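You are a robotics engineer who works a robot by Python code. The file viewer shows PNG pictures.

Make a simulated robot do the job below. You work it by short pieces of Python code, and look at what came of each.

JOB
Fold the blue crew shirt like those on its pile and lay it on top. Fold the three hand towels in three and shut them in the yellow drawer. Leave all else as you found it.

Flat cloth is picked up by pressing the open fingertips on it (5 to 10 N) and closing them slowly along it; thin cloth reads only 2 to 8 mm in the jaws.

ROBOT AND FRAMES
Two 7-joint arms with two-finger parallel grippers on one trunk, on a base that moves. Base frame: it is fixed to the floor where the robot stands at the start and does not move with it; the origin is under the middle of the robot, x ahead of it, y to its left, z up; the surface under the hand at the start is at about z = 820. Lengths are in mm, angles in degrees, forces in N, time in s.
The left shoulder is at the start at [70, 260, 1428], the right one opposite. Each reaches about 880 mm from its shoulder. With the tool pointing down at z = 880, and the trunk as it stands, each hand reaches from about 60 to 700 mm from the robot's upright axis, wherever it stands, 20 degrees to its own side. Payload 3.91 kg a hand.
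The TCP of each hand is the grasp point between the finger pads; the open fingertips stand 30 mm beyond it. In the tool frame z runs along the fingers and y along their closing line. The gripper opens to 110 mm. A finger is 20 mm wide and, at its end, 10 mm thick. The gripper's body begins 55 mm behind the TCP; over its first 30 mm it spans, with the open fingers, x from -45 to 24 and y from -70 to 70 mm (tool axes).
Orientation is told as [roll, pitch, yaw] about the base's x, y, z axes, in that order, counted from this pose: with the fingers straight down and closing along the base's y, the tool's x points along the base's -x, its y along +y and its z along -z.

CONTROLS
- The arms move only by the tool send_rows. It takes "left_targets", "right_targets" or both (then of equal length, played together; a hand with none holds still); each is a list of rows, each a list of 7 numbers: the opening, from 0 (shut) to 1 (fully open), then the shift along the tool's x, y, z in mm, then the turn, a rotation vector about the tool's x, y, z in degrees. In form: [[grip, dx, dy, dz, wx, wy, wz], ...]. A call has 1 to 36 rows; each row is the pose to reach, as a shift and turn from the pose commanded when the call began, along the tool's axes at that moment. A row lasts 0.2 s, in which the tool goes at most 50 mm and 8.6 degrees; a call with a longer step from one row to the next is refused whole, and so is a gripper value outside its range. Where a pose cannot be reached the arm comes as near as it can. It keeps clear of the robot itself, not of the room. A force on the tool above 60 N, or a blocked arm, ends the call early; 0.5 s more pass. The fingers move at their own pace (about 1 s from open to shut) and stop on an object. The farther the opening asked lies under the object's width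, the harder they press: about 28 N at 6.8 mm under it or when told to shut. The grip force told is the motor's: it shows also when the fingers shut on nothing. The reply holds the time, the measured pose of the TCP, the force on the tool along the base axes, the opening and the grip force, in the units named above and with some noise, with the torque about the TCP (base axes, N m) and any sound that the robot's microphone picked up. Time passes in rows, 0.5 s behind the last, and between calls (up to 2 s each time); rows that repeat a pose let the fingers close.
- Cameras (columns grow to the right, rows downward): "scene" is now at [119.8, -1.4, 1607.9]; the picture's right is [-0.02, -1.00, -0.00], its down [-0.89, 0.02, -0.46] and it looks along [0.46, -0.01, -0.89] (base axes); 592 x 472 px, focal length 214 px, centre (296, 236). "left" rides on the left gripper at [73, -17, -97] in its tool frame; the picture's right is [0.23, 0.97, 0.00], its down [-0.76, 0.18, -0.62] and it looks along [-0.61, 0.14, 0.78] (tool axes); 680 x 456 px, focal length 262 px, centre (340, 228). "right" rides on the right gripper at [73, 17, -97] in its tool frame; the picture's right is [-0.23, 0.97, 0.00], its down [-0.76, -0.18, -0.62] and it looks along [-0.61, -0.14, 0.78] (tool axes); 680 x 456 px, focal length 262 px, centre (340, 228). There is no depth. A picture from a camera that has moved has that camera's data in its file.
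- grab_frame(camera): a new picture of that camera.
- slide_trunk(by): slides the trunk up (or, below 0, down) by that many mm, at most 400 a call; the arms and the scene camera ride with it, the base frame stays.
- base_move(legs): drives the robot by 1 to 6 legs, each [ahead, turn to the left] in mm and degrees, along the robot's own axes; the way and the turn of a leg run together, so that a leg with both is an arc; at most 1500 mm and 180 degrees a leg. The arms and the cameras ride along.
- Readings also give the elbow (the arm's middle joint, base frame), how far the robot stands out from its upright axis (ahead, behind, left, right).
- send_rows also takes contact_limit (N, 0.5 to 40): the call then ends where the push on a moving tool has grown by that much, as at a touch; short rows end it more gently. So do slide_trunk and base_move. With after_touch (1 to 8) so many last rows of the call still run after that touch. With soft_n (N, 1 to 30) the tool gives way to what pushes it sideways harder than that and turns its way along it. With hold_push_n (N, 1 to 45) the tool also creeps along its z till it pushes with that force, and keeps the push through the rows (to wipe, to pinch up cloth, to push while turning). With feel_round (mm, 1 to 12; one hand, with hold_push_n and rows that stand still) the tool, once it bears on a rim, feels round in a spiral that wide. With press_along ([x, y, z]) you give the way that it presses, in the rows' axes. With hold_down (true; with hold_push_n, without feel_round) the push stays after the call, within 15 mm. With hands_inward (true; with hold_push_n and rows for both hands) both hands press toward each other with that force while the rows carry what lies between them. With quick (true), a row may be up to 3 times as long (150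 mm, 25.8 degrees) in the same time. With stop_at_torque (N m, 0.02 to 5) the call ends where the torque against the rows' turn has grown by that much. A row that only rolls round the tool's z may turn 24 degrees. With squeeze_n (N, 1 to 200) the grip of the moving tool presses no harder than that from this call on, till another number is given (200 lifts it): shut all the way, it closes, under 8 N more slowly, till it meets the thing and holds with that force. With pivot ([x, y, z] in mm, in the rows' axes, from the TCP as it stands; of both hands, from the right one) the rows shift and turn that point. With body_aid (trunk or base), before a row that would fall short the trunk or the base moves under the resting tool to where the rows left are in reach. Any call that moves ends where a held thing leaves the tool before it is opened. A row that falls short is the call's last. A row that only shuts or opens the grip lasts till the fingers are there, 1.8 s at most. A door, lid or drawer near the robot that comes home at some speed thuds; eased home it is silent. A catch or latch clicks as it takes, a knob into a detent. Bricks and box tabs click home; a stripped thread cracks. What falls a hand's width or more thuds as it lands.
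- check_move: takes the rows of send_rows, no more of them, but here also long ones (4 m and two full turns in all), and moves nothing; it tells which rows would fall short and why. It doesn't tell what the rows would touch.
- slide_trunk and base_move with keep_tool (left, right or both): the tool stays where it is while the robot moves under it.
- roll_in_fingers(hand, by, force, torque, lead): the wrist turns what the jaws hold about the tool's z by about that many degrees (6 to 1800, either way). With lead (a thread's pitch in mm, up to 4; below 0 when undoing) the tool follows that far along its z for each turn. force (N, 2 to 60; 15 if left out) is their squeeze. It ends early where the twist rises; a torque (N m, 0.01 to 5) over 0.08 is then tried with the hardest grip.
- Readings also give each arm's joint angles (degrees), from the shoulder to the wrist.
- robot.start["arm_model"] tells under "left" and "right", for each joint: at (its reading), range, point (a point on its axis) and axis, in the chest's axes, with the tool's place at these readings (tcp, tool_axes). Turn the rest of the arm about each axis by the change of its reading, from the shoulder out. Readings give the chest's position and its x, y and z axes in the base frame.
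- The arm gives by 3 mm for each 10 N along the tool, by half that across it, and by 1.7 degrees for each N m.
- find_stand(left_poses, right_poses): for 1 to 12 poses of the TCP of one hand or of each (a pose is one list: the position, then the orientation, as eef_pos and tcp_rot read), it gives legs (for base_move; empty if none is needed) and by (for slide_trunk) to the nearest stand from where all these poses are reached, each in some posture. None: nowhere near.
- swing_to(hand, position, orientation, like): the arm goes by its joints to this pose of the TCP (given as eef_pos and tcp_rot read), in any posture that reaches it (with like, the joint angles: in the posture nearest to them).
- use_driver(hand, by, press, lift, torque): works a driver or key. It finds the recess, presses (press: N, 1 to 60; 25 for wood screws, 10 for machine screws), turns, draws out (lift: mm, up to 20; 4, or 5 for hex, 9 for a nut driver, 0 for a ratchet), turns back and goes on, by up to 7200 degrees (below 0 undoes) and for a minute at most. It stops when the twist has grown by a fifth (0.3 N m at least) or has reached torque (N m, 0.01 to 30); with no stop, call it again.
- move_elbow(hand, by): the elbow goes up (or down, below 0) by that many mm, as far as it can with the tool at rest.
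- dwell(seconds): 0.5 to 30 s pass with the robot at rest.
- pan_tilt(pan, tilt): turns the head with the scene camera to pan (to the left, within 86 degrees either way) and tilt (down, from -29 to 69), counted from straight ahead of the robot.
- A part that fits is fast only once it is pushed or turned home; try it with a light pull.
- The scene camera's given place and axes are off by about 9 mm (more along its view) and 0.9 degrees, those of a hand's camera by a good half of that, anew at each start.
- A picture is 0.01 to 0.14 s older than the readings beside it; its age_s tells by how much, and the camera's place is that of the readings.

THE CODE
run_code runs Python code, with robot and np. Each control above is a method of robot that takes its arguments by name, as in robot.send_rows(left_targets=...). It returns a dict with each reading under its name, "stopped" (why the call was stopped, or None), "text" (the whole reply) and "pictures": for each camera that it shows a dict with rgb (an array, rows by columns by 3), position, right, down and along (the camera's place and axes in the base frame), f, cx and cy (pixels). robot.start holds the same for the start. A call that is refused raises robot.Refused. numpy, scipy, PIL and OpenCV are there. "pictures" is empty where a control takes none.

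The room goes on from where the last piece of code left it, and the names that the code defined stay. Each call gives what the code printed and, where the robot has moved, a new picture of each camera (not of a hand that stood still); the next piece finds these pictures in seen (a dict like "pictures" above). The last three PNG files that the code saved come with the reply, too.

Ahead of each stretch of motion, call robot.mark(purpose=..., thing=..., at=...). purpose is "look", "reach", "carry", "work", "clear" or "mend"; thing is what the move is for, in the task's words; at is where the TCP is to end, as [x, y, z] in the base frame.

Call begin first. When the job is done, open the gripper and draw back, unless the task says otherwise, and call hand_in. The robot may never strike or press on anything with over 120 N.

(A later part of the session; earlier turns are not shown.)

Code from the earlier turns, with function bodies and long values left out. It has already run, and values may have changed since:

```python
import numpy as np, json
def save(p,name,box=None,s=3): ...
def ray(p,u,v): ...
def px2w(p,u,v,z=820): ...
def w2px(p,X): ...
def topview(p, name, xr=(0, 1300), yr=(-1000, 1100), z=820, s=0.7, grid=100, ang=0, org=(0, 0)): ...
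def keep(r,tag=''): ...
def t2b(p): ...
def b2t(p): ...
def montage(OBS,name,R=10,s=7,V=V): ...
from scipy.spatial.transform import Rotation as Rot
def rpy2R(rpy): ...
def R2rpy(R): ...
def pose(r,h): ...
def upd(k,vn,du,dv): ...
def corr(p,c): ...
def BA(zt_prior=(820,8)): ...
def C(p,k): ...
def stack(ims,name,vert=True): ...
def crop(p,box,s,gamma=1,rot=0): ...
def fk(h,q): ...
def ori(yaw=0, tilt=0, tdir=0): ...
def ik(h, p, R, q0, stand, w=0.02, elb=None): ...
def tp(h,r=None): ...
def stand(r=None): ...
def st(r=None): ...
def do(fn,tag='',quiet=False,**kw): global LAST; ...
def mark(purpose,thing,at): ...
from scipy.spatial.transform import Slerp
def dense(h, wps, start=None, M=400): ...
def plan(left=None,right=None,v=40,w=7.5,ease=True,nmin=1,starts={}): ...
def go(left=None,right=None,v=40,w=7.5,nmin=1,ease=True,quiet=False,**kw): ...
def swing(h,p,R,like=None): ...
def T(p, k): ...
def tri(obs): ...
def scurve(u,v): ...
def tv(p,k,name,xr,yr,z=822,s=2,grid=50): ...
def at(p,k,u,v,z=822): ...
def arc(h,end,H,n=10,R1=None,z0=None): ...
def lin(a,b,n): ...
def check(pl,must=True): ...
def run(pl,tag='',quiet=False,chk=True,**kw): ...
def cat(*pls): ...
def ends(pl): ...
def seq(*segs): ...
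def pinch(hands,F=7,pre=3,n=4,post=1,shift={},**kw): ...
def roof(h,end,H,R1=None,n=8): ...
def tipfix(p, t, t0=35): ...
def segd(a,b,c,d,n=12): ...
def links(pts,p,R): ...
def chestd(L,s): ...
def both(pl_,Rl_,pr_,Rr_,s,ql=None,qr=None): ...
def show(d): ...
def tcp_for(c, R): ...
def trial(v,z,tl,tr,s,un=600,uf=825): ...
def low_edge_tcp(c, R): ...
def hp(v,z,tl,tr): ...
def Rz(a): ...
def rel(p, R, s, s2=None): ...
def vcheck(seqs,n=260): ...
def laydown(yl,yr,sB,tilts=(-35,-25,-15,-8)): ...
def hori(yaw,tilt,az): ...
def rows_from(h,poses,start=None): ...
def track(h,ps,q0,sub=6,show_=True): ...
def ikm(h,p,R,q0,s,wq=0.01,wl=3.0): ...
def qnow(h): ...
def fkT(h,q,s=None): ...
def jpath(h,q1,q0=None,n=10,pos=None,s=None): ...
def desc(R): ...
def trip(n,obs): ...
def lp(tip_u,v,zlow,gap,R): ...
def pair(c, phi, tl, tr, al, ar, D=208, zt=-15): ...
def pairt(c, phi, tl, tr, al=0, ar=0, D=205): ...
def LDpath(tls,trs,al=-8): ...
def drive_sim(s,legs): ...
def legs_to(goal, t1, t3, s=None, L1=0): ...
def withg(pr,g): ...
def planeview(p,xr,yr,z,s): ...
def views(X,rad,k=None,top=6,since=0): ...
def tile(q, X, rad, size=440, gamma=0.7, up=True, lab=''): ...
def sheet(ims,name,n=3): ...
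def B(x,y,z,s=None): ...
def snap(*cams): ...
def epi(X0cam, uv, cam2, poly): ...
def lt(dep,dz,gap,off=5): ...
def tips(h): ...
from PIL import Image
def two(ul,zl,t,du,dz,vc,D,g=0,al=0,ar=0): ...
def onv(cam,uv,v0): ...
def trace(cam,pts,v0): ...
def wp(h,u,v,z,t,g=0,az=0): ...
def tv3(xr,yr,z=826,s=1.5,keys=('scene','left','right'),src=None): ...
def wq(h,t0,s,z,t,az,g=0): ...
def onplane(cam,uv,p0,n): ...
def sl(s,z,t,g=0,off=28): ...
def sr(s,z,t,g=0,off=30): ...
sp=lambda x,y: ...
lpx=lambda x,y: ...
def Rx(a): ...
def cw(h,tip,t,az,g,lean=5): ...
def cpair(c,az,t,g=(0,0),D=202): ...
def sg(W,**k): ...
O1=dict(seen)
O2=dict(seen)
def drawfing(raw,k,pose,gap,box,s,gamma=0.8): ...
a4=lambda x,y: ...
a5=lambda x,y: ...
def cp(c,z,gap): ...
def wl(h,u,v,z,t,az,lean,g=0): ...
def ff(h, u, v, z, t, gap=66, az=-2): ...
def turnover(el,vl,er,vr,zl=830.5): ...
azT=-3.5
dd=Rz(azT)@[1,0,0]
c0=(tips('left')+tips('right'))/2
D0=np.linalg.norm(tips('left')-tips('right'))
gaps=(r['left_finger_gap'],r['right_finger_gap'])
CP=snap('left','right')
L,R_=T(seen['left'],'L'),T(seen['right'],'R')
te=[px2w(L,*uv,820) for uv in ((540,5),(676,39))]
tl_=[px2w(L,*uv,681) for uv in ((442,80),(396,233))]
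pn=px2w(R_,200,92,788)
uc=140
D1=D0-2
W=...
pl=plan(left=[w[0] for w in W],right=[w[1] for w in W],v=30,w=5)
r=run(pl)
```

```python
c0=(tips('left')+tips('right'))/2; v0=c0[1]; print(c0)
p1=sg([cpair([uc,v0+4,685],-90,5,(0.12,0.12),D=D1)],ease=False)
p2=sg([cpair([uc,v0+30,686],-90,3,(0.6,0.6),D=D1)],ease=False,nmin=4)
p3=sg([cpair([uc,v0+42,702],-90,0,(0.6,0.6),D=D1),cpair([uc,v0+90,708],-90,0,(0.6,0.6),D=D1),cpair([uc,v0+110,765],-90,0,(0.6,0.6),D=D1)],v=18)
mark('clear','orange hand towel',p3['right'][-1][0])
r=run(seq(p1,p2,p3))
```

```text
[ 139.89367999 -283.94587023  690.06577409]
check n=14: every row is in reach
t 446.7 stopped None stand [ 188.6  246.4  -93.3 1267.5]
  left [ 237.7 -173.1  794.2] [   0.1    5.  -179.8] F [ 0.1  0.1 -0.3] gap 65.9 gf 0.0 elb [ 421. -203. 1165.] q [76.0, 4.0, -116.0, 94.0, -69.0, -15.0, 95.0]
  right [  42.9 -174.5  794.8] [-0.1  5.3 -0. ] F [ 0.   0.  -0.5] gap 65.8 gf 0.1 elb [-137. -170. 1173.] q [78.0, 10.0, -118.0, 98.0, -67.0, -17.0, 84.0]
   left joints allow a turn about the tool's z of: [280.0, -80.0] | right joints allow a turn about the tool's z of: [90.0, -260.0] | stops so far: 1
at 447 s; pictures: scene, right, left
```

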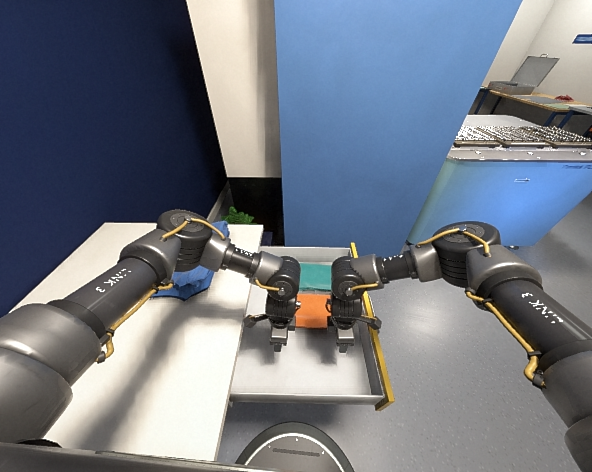

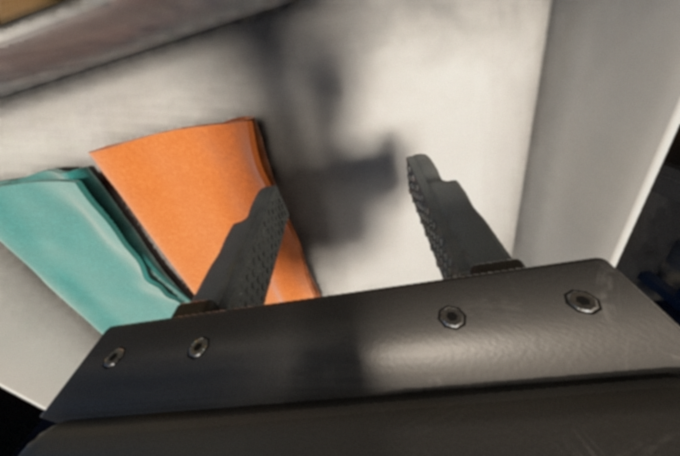

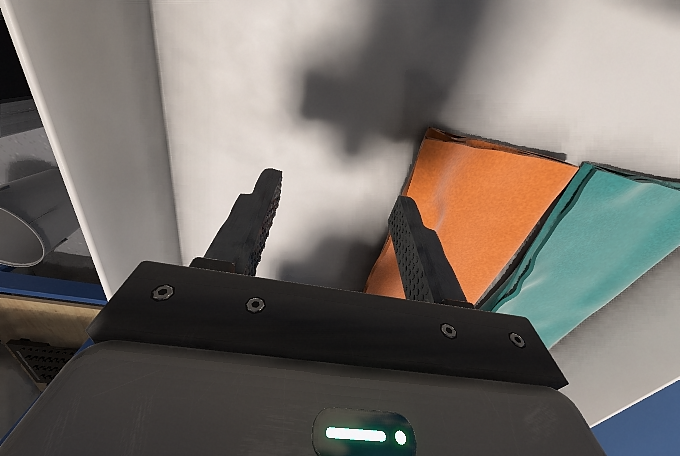

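```python
ims=[]
for k in ('left','right'):
    tv(seen[k],k[0].upper(),'t.png',(-60,340),(-580,-180),z=681,s=2,grid=50); ims.append(Image.open('t.png').copy())
stack(ims,'t.png',False)
L1_,R2=T(O1['left'],'L'),T(O2['right'],'R')
tv(O1['left'],'L','e.png',(640,1040),(660,920),z=830,s=2.2,grid=50); a1=Image.open('e.png').copy()
tv(O2['right'],'R','e.png',(640,1040),(660,920),z=830,s=2.2,grid=50); a2=Image.open('e.png').copy()
tv(O1['right'],'R','e.png',(640,1040),(660,920),z=830,s=2.2,grid=50); a3=Image.open('e.png').copy()
stack([a1,a2,a3],'e.png',False)
```

```text
at 447 s; pictures: t.png, e.png
```

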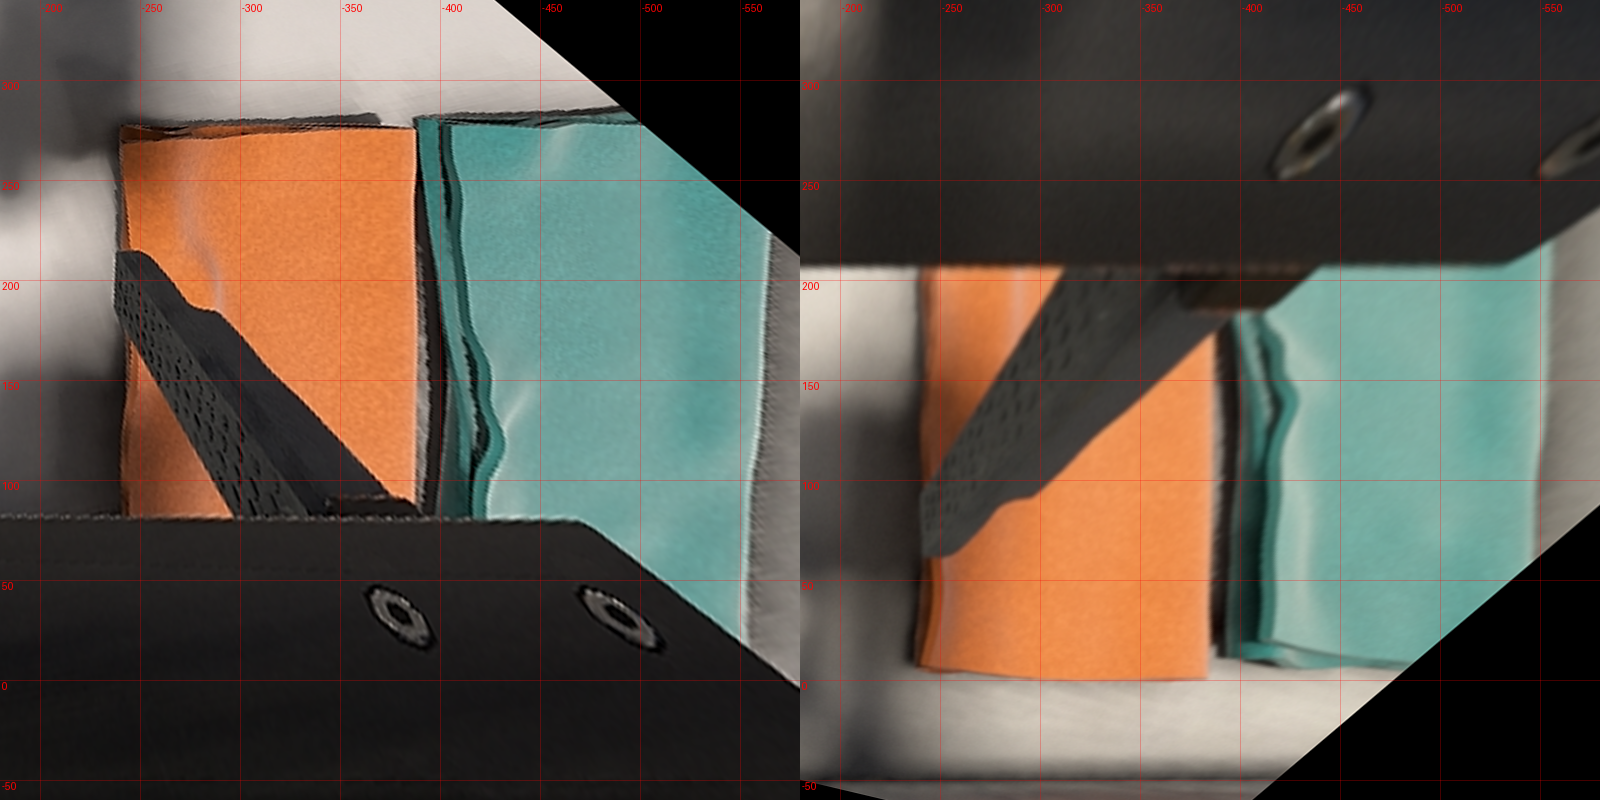

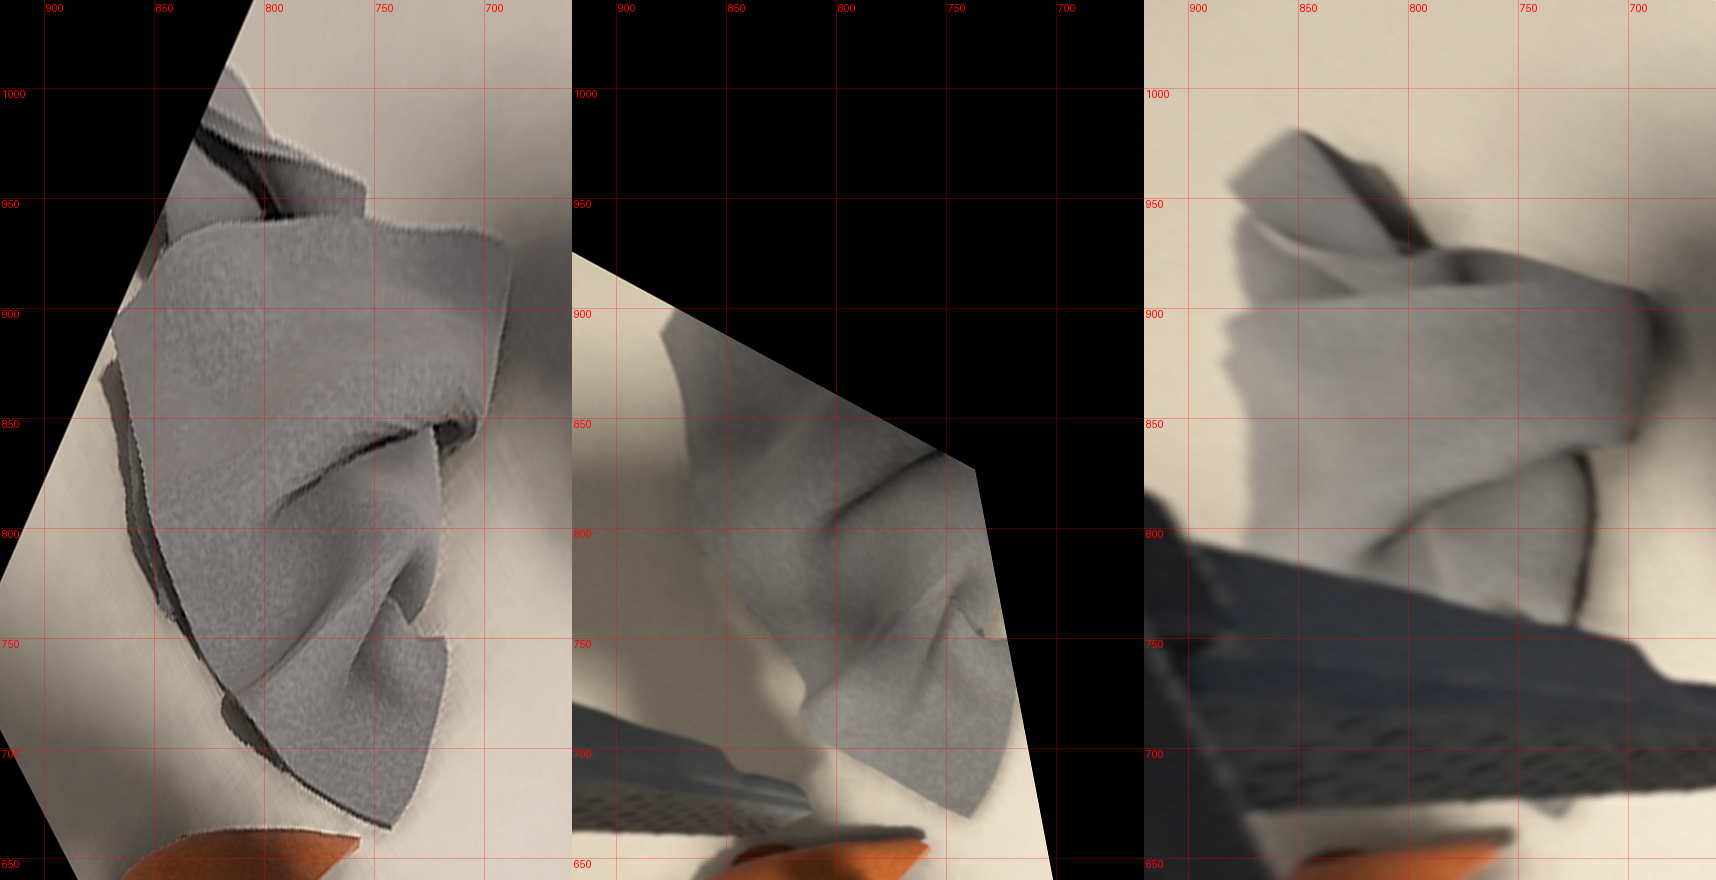

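```python
s0=stand(); s1=np.array([s0[0],s0[1],66,s0[3]])
tR=wp('right',672,735,965,0,0.42,-12); 
pR=(*rel(tR[0],tR[1],s1,s0),0.42)
pL=(B(500,170,1030),Rz(s0[2])@hori(-90,0,0),0.42); print(pL[0],pR[0])
m=cpair([uc,-200,880],-90,0,(0.5,0.5),D=D1)
mid=Slerp([0,1],Rot.from_matrix([m[1][1],pR[1]]))(0.45).as_matrix()
pl=plan(left=[m[0],(np.array([270,-235,985.]),pL[1],0.45),pL],right=[m[1],((m[1][0]+pR[0])/2+[0,0,25],mid,0.45),pR],v=45,w=8)
mark('clear','orange hand towel',pR[0])
r=run(pl)
mark('reach','grey hand towel',tR[0])
r=do('base_move',legs=[[0,66-stand()[2]]])
```

```text
[ 329.58077203 -262.51524615 1030.        ] [ -90.81405234 -381.43148947  995.        ]
check n=15: every row is in reach
t 450.2 stopped None stand [ 188.6  246.5  -93.3 1268.9]
  left [ 329.1 -262.6 1030.2] [ -0.1   0.  176.7] F [ 0.1 -0.1  0. ] gap 47.2 gf 0.1 elb [ 545. -192. 1363.] q [107.0, 23.0, -111.0, 108.0, -72.0, 11.0, 83.0]
  right [ -91.3 -380.7  994.4] [  0.1   0.1 -81.4] F [ 0.1 -0.1 -0.5] gap 46.8 gf 0.2 elb [-188. -168. 1311.] q [98.0, 18.0, -114.0, 63.0, -74.0, 17.0, 124.0]
   left joints allow a turn about the tool's z of: [260.0, -90.0] | right joints allow a turn about the tool's z of: [50.0, -310.0] | stops so far: 1
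t 457.1 stopped None stand [ 189.2  247.    65.9 1267.5]
  left [ 237.9  773.  1030.2] [ -0.1   0.  -24. ] F [-0.5  0.2  0. ] gap 47.2 gf 0.1 elb [  10.  783. 1363.] q [107.0, 23.0, -111.0, 108.0, -72.0, 11.0, 83.0]
  right [673.1 735.  995. ] [ 0.   0.1 78. ] F [-0.1 -0.1 -0.5] gap 46.8 gf 0.1 elb [ 687.  501. 1314.] q [99.0, 18.0, -116.0, 64.0, -73.0, 18.0, 124.0]
   stops so far: 1
at 457 s; pictures: scene, right, left
```

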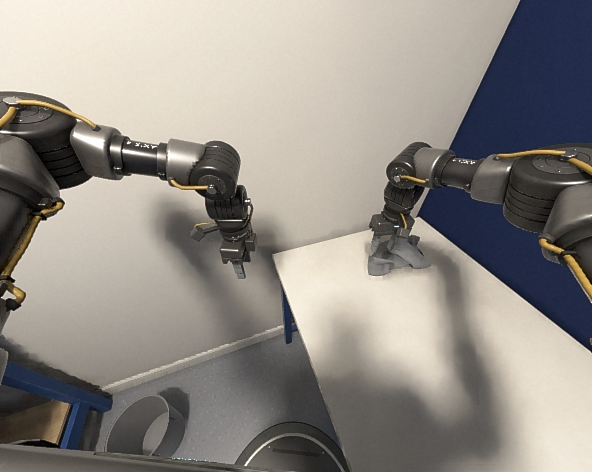

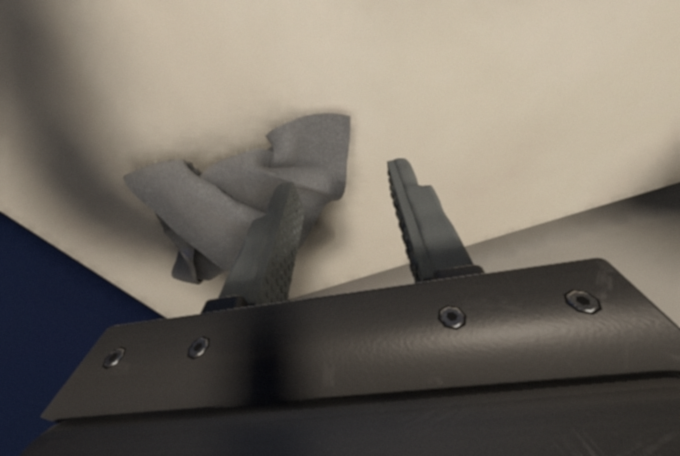

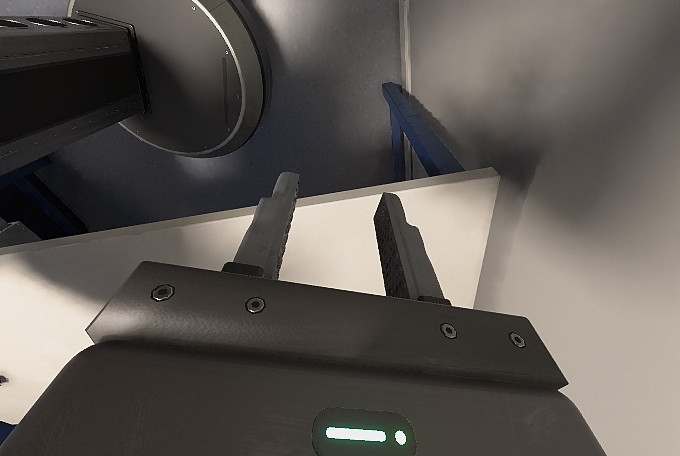

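```python
G1=dict(seen); Rg=T(seen['right'],'R'); L1_=T(O1['left'],'L'); R2=T(O2['right'],'R')
Pg=trip('P',[(Rg,(350.5,115.5)),(L1_,(457,152.5)),(R2,(312,73))])
hem=[(457,152.5),(470,143),(490,133),(520,123),(545,119)]
for uv in ((349,135),(347,160),(345,185),(343,196)): print('hem',epi(Rg,uv,L1_,hem))
lng=[(457,152.5),(462,168),(475,185),(492,196)]
for uv in ((335,113),(315,114),(295,120),(275,129)): print('long',epi(Rg,uv,L1_,lng))
ps=wp('right',692,747,824,0,0.42,-22)
stack([drawfing(seen['right'],'R',ps,46,(240,90,380,230),6),drawfing(O1['left'],'L',ps,46,(430,95,570,235),6)],'d.png',False)
```

```text
P [668.3 740.9 822.8] [[-1.0, 1.3], [-0.9, 0.3], [1.2, 0.6]]
hem (array([675.99923212, 757.290315  , 820.3617405 ]), np.float64(0.09852448788884563))
hem (array([688.24504358, 779.44727074, 823.49943251]), np.float64(0.25594709394584314))
hem (array([700.35813337, 800.60881212, 833.48526244]), np.float64(0.030821247048913928))
hem (array([706.47744828, 808.57404118, 840.15869122]), np.float64(0.06546448211297053))
long (array([682.35366201, 737.28592458, 799.32738552]), np.float64(1.0399544861740786))
long (array([698.50093487, 726.26275333, 814.59720456]), np.float64(0.037882527263984014))
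long (array([715.73404406, 720.38685524, 827.22735963]), np.float64(0.026745963616429395))
long (array([736.61008855, 718.83238273, 830.0509826 ]), np.float64(0.11438940601625586))
at 457 s; pictures: d.png
```

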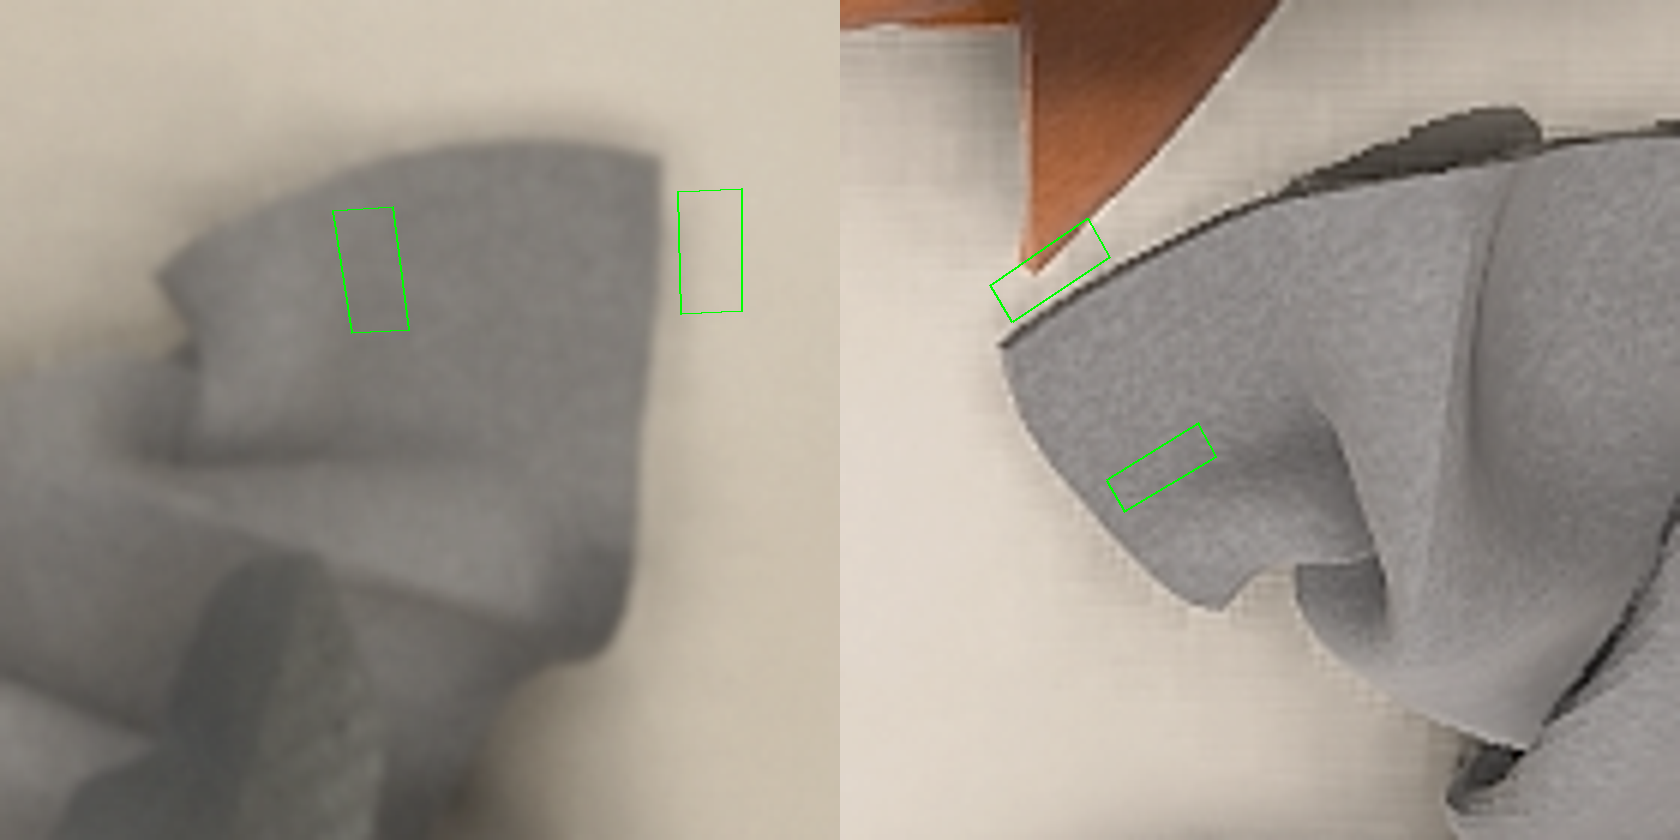

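```python
cv=Rz(-26)@[1,0,0]
mark('reach','grey hand towel',[718,732,854])
r=run(seq(dict(right=[wp('right',698,741,860,-1,0.42,-25),wp('right',699,741.5,829,-1,0.42,-26)],v=30)))
r=pinch(['right'],F=8,pre=4,n=6,post=3,shift={'right':tuple(cv*20)},squeeze_n=25)
```

```text
check n=6: every row is in reach
t 458.8 stopped None stand [ 188.7  247.    65.9 1267.6]
  left [ 237.8  773.1 1030.1] [ -0.1   0.  -24. ] F [-0.5  0.9  0.1] gap 47.2 gf 0.0 elb [  10.  783. 1363.] q [107.0, 23.0, -111.0, 108.0, -72.0, 11.0, 83.0]
  right [699.2 740.9 858.7] [ 1.  0. 64.] F [-0.   0.1 -0.3] gap 46.8 gf 0.0 elb [ 661.  518. 1209.] q [83.0, 13.0, -117.0, 42.0, -64.0, 17.0, 126.0]
   right joints allow a turn about the tool's z of: [70.0, -320.0] | stops so far: 1
t 461.7 stopped None stand [ 188.   246.4   65.9 1267.5]
  left [ 237.2  772.6 1030.3] [ -0.1   0.  -24. ] F [-0.   0.1  0. ] gap 47.2 gf 0.0 elb [  10.  783. 1363.] q [107.0, 23.0, -111.0, 108.0, -72.0, 11.0, 83.0]
  right [716.5 733.1 853.8] [ 1.3 -0.4 64. ] F [-1.6  1.   6.9] gap 4.7 gf 24.4 elb [ 670.  510. 1205.] q [82.0, 15.0, -117.0, 41.0, -64.0, 17.0, 124.0]
   right joints allow a turn about the tool's z of: [80.0, -320.0] | stops so far: 1
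at 462 s; pictures: scene, right
```

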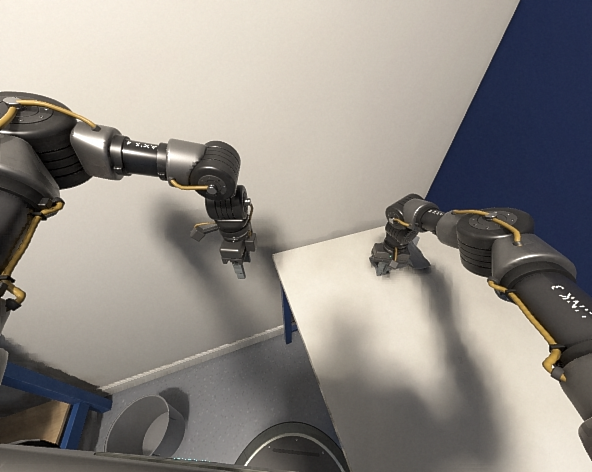

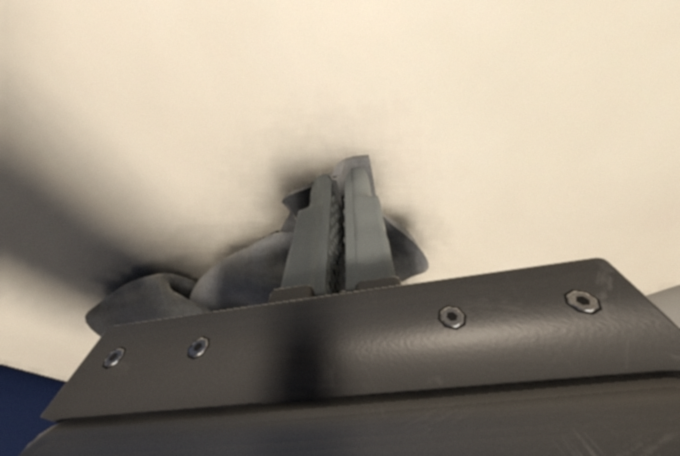

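```python
W=[wp('right',700,722,852,0,0,-24),wp('right',640,672,885,0,0,-5),wp('right',572,610,900,0,0,25)]
mark('carry','grey hand towel',[675,47,930])
r=go(right=W,v=32,w=8)
r=do('base_move',legs=[[0,-stand()[2]]])
```

```text
check n=9: every row is in reach
t 464.5 stopped None stand [ 189.   247.    65.9 1267.3]
  left [ 238.   773.  1030.1] [ -0.2   0.  -24. ] F [-0.3 -0.1  0. ] gap 47.2 gf 0.1 elb [  10.  783. 1363.] q [107.0, 23.0, -111.0, 108.0, -72.0, 11.0, 83.0]
  right [572.5 610.8 926.9] [  0.    0.3 115. ] F [ 0.3  0.1 -0.5] gap 4.6 gf 24.1 elb [ 733.  463. 1274.] q [93.0, 27.0, -111.0, 106.0, -71.0, -3.0, 118.0]
   right joints allow a turn about the tool's z of: [50.0, -300.0] | stops so far: 1
t 468.2 stopped None stand [ 189.2  246.4   -0.6 1267.1]
  left [ 691.4  411.5 1029.9] [ -0.1   0.  -90.5] F [-0.3  0.1  0. ] gap 47.2 gf 0.1 elb [ 609.  625. 1362.] q [107.0, 23.0, -111.0, 107.0, -72.0, 11.0, 83.0]
  right [675.3  40.4 927. ] [-0.1  0.3 48.4] F [ 0.2  0.1 -0.5] gap 4.6 gf 24.4 elb [ 604. -165. 1279.] q [94.0, 27.0, -112.0, 106.0, -69.0, -2.0, 119.0]
   stops so far: 1
at 469 s; pictures: scene, right, left
```

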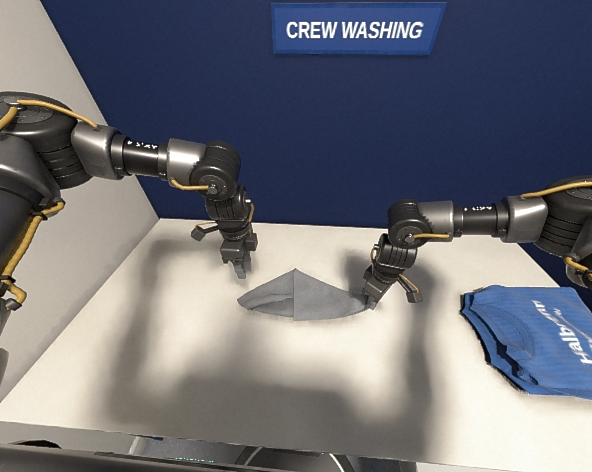

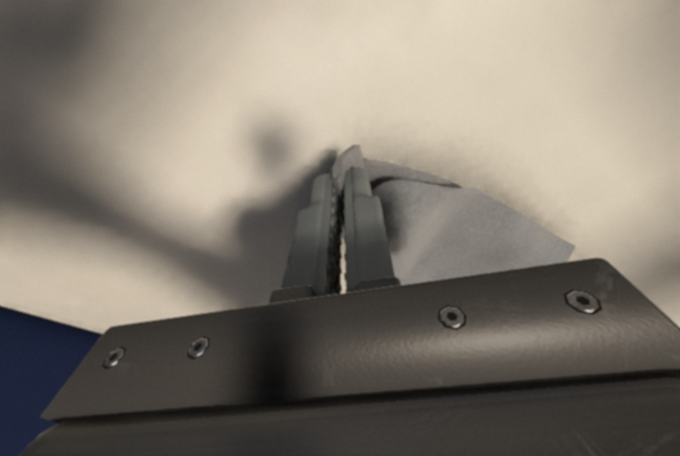

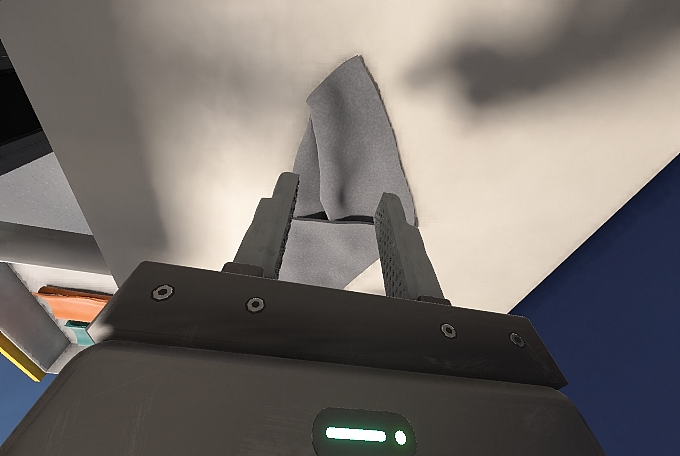

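```python
G2=dict(seen); S,L,R_=T(seen['scene'],'S'),T(seen['left'],'L'),T(seen['right'],'R')
tv(seen['scene'],'S','t.png',(560,880),(0,520),z=828,s=2.8,grid=50)
stack([crop(seen['scene'],(228,258,388,332),10,1.0),crop(seen['right'],(330,135,590,290),6,0.9)],'d.png',True)
X=trip('Q?',[(S,(294.5,321)),(R_,(576,246))]); print(np.linalg.norm(X-tips('right')),tips('right'))
X2=px2w(S,295.5,268,826); print(X2,np.linalg.norm(X2-tips('right')))
```

```text
Q? [627.9 269.1 838.1] [[0.0, 0.1], [-0.1, 0.3]]
241.01630958266682 [675.24864404  40.23280952 897.00045692]
[841.59467616 281.00106209 826.        ] 301.13355629538194
at 469 s; pictures: t.png, d.png
```

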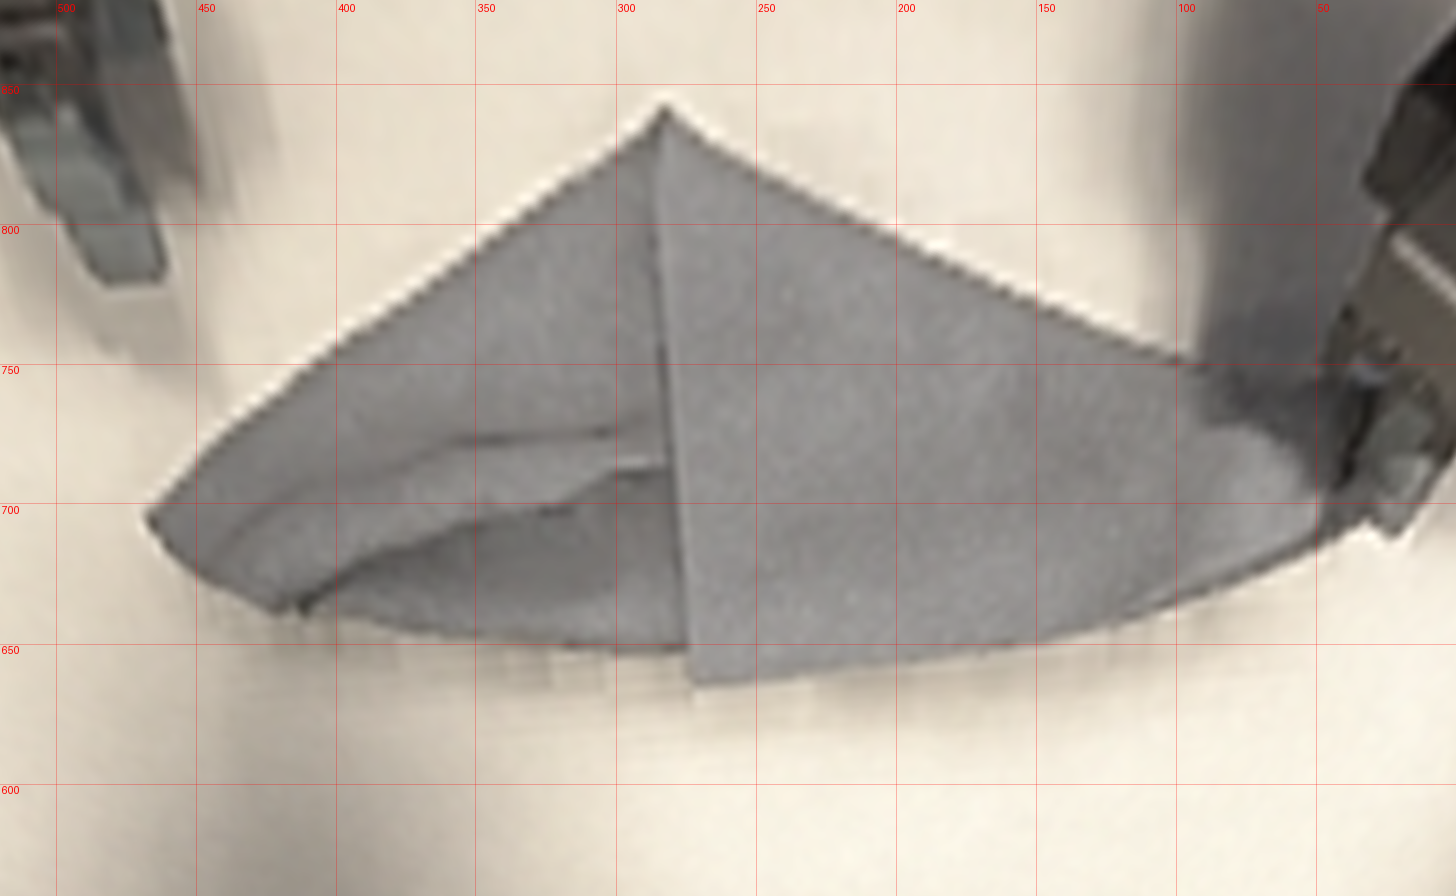

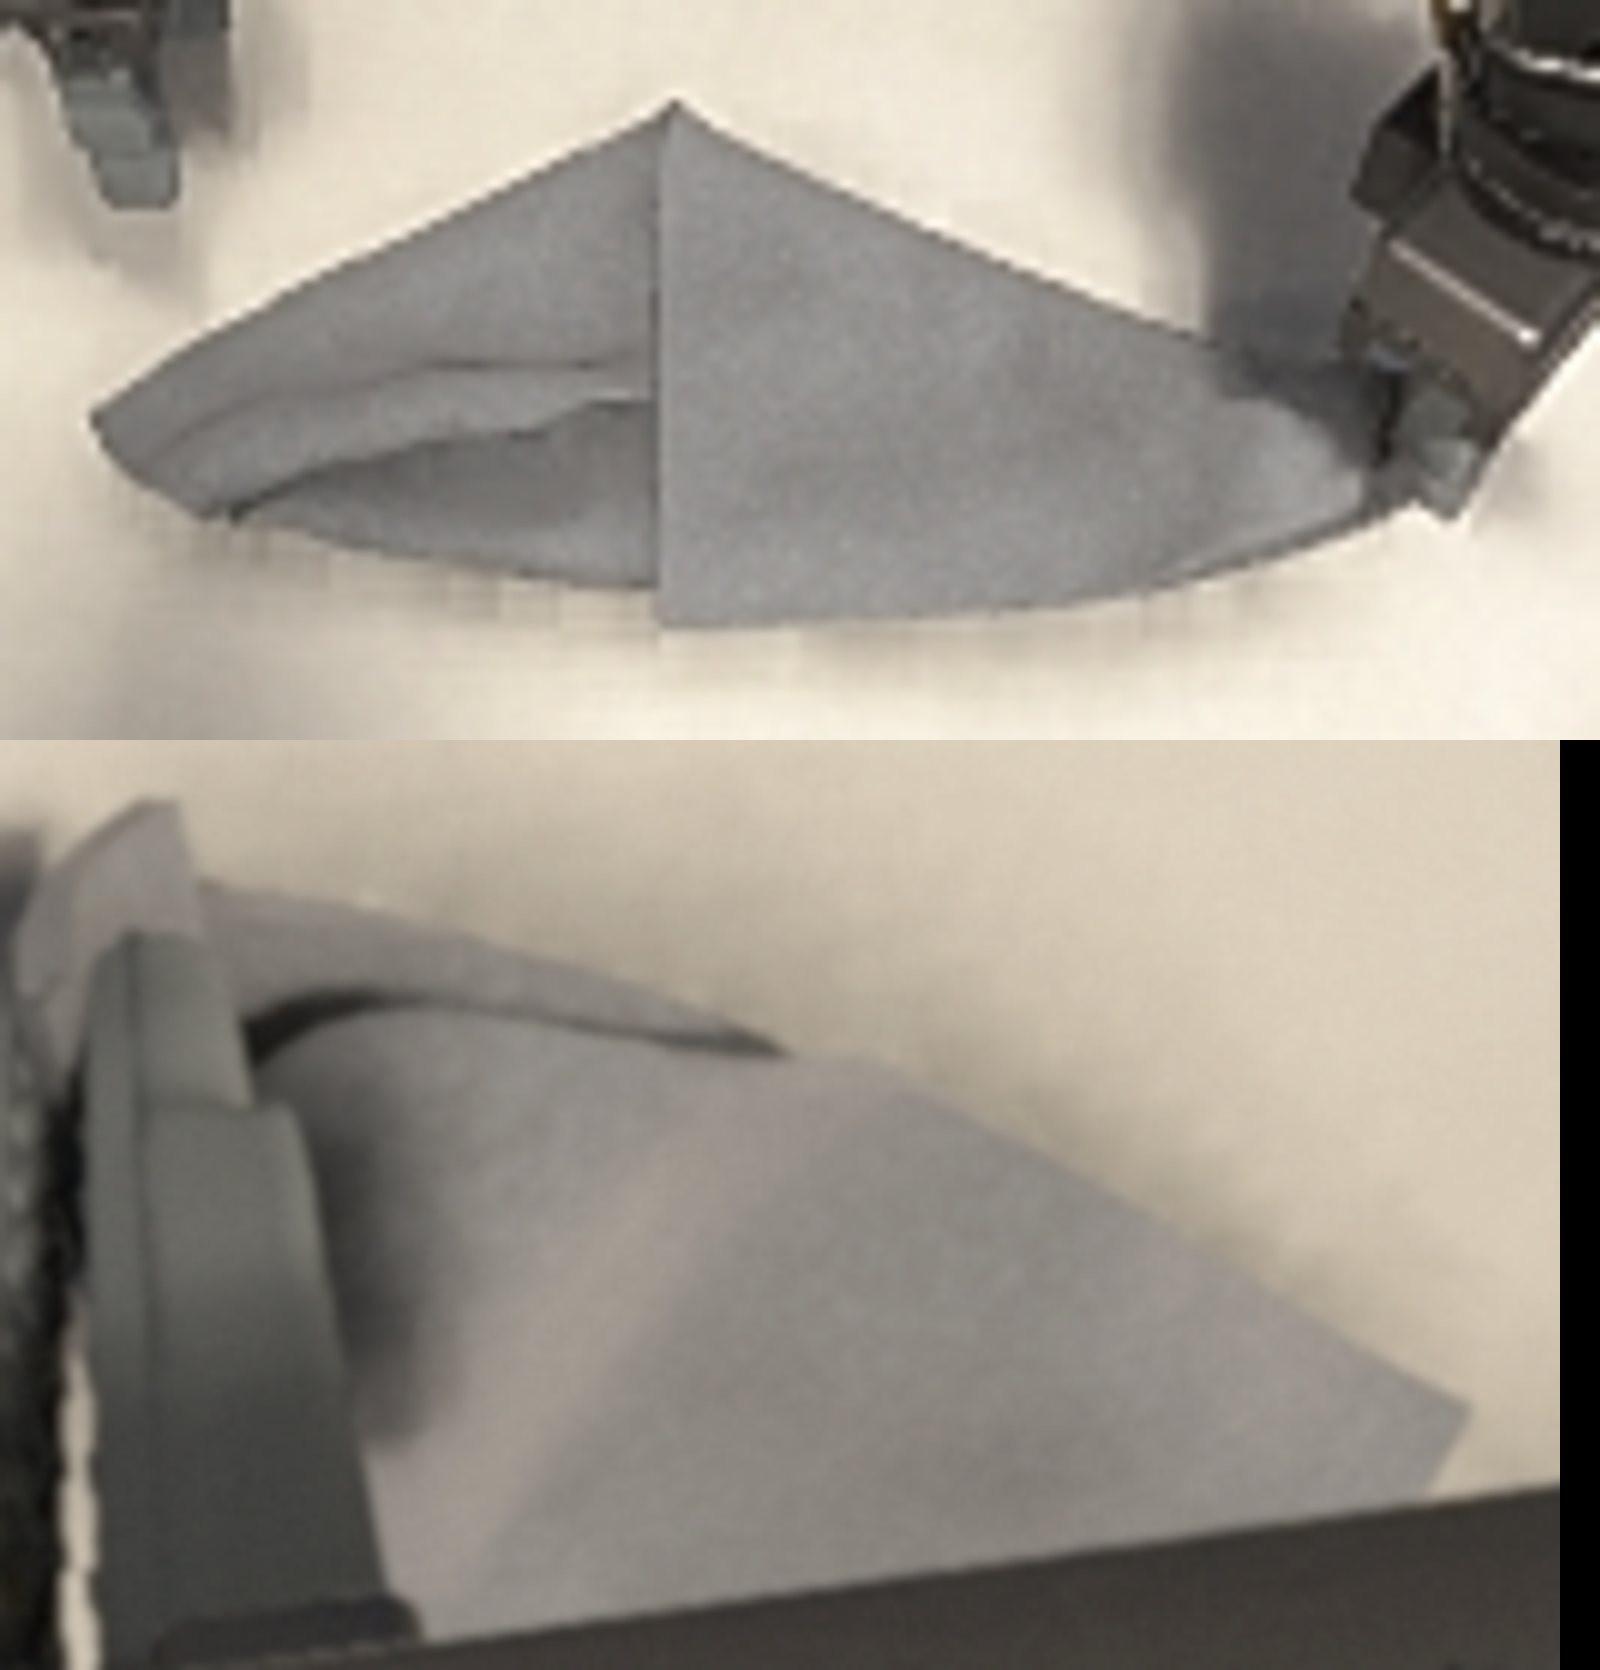

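```python
mark('reach','grey hand towel',[650,256,900])
r=go(left=[wp('left',665,320,930,3,0.42,2),wp('left',648,257,872,6,0.42,4)],right=[wp('right',675,41,897,0,0,-20),wp('right',675,42,895,0,0,0)],v=38,w=8)
```

```text
check n=7: every row is in reach
t 472.0 stopped None stand [ 189.1  246.5   -0.5 1264.1]
  left [644.7 256.7 901.8] [  6.1  -0.1 -85.9] F [-0.2 -0.5  0. ] gap 47.2 gf 0.0 elb [ 639.  466. 1267.] q [92.0, -1.0, -115.0, 100.0, -67.0, -8.0, 105.0]
  right [674.7  42.2 924.7] [ 0.2 -0.1 90.2] F [-0.   0.1 -0.5] gap 4.6 gf 23.7 elb [ 606. -161. 1285.] q [96.0, 26.0, -115.0, 107.0, -67.0, -1.0, 78.0]
   left joints allow a turn about the tool's z of: [290.0, -70.0] | right joints allow a turn about the tool's z of: [90.0, -250.0] | stops so far: 1
at 472 s; pictures: scene, right, left
```

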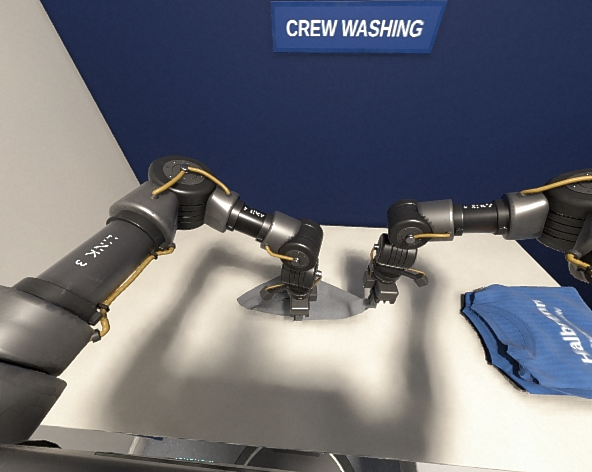

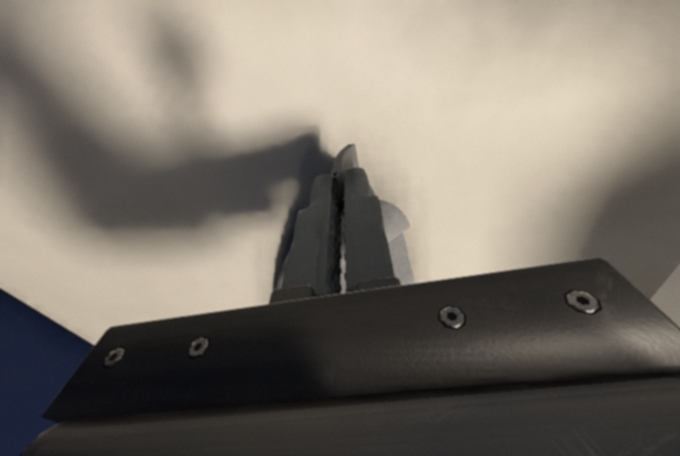

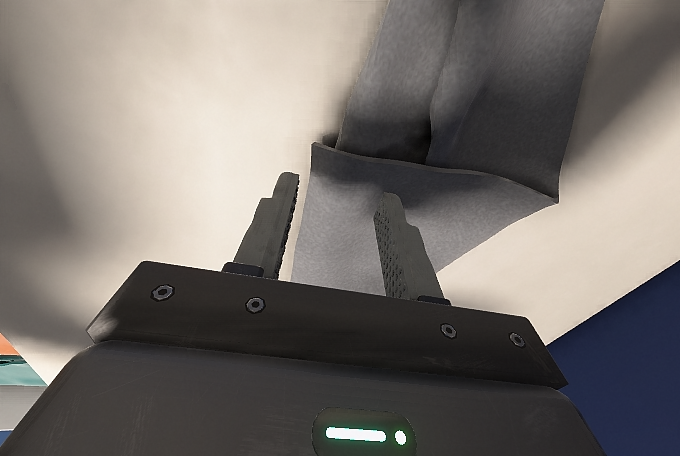

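```python
G3=dict(seen); L3=T(seen['left'],'L'); R2_g=T(G2['right'],'R'); L2=T(G2['left'],'L'); S2=T(G2['scene'],'S')
crop(seen['left'],(290,100,460,230),8,0.6).save('d.png')
Q=trip('Q',[(L3,(312.5,143.5)),(R2_g,(576,246))]); Q2=trip('Q3',[(L3,(312.5,143.5)),(R2_g,(576,246)),(S2,(294.5,321))])
dq=Rz(3.5)@[1,0,0]; nq=Rz(3.5)@[0,1,0]
for uv in ((335,149),(360,155),(390,159.5),(425,165),(470,171),(510,180)):
    X=onplane(L3,uv,Q,nq); print(X.round(0),round((X-Q)@dq))
print('lower layer edge',[px2w(L3,335,146,z).round() for z in (823,828)],[px2w(L3,352,95,z).round() for z in (823,828)])
print('hem',[px2w(L3,*uv,Q[2]).round() for uv in ((308,185),(299,235),(293,275))])
```

```text
Q [628.7 271.6 836.4] [[-1.5, -0.4], [-1.0, 0.7]]
Q3 [628.8 270.5 836.5] [[-1.8, 1.4], [-1.5, 0.4], [-0.4, 0.0]]
[644. 273. 838.] 15
[661. 274. 840.] 32
[682. 275. 838.] 54
[710. 277. 836.] 81
[750. 279. 830.] 122
[786. 281. 833.] 158
lower layer edge [array([647., 269., 823.]), array([646., 271., 828.])] [array([648., 303., 823.]), array([647., 304., 828.])]
hem [array([634., 242., 836.]), array([637., 194., 836.]), array([642., 145., 836.])]
at 472 s; pictures: d.png
```

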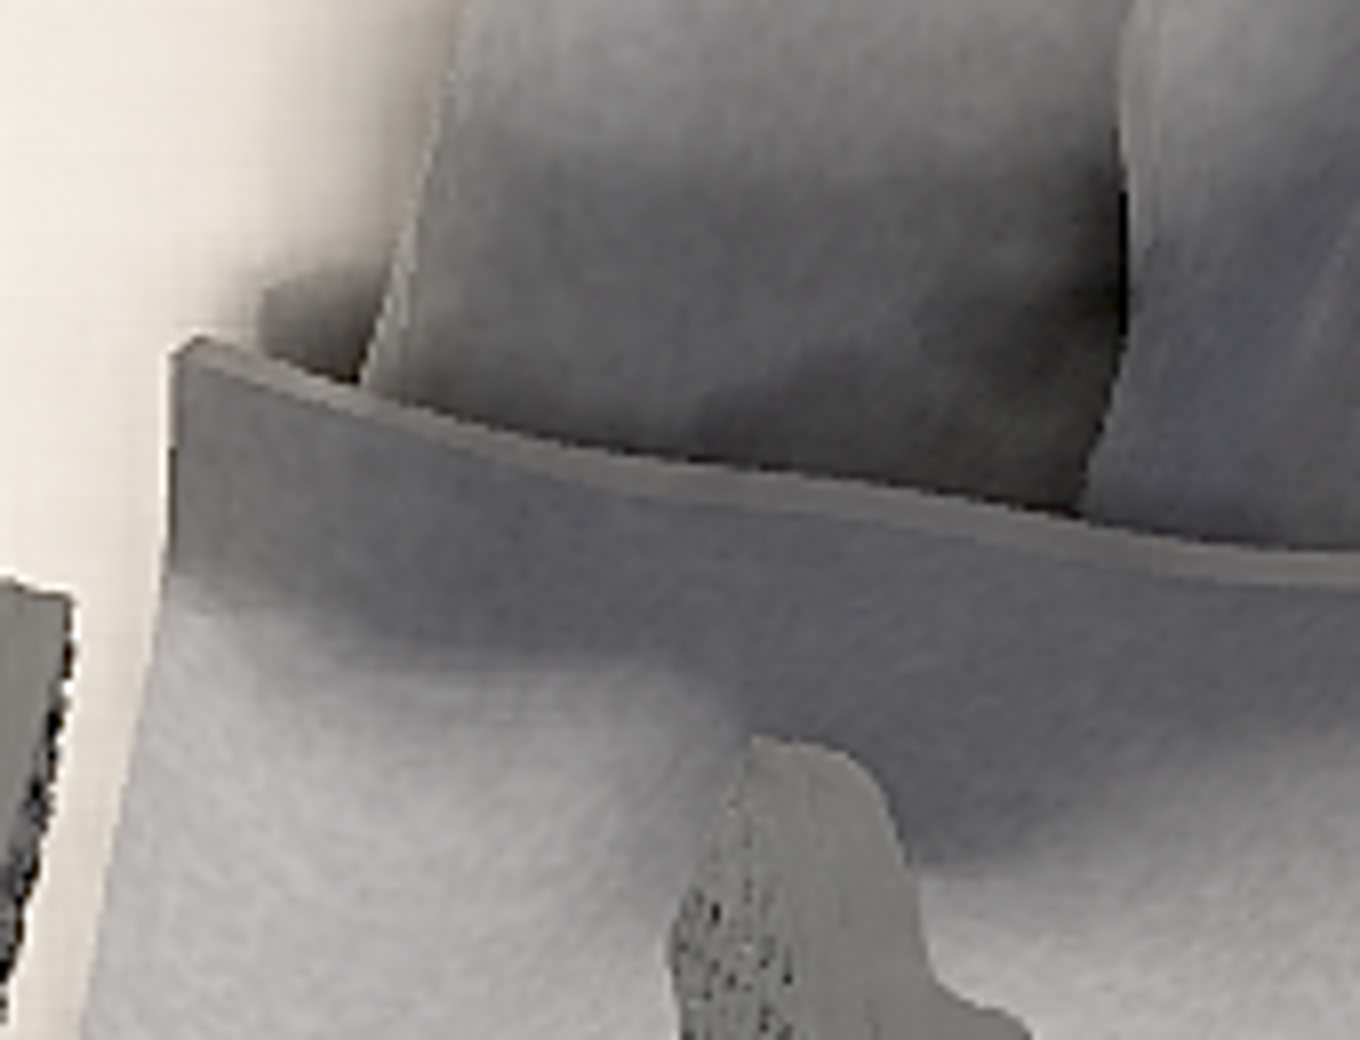

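```python
Q0=np.array([630.5,271,0.]); cv=Rz(5)@[1,0,0]; wv=Rz(5)@[0,1,0]
def nf(N,F,t):
    gap=max(F-N[0],0); q=Q0+cv*(N[0]+F)/2-wv*12.5
    return wp('left',q[0],q[1],N[1]+gap/2*np.tan(np.radians(t)),t,gap/110/np.cos(np.radians(t)),5)
mark('reach','grey hand towel',nf((39,843),39,0)[0])
steps=[((1,829),46,6),((5,838),46,2),((12,847),45,0),((22,849),44,0),((32,845),42,0),((40,843),40,0),((40,843),40,0)]
pl=seq(dict(left=[nf((-6,828),46,7)],v=16),*[dict(left=[nf(*s_)],nmin=2 if i<6 else 1,ease=False) for i,s_ in enumerate(steps)])
r=run(pl)
```

```text
check n=17: every row is in reach
t 475.7 stopped None stand [ 189.   246.6   -0.5 1271.3]
  left [671.9 262.7 873.1] [ -0.1   0.1 -85. ] F [-0.1  0.5  0. ] gap 11.6 gf 15.0 elb [ 638.  470. 1245.] q [88.0, -1.0, -116.0, 87.0, -64.0, -0.0, 94.0]
  right [675.2  42.  925.2] [ 0.2 -0.1 90.1] F [-0.   0.3 -0.4] gap 4.6 gf 24.3 elb [ 606. -160. 1288.] q [95.0, 26.0, -116.0, 106.0, -66.0, -2.0, 78.0]
   left joints allow a turn about the tool's z of: [280.0, -80.0] | stops so far: 1
at 476 s; pictures: scene, left
```

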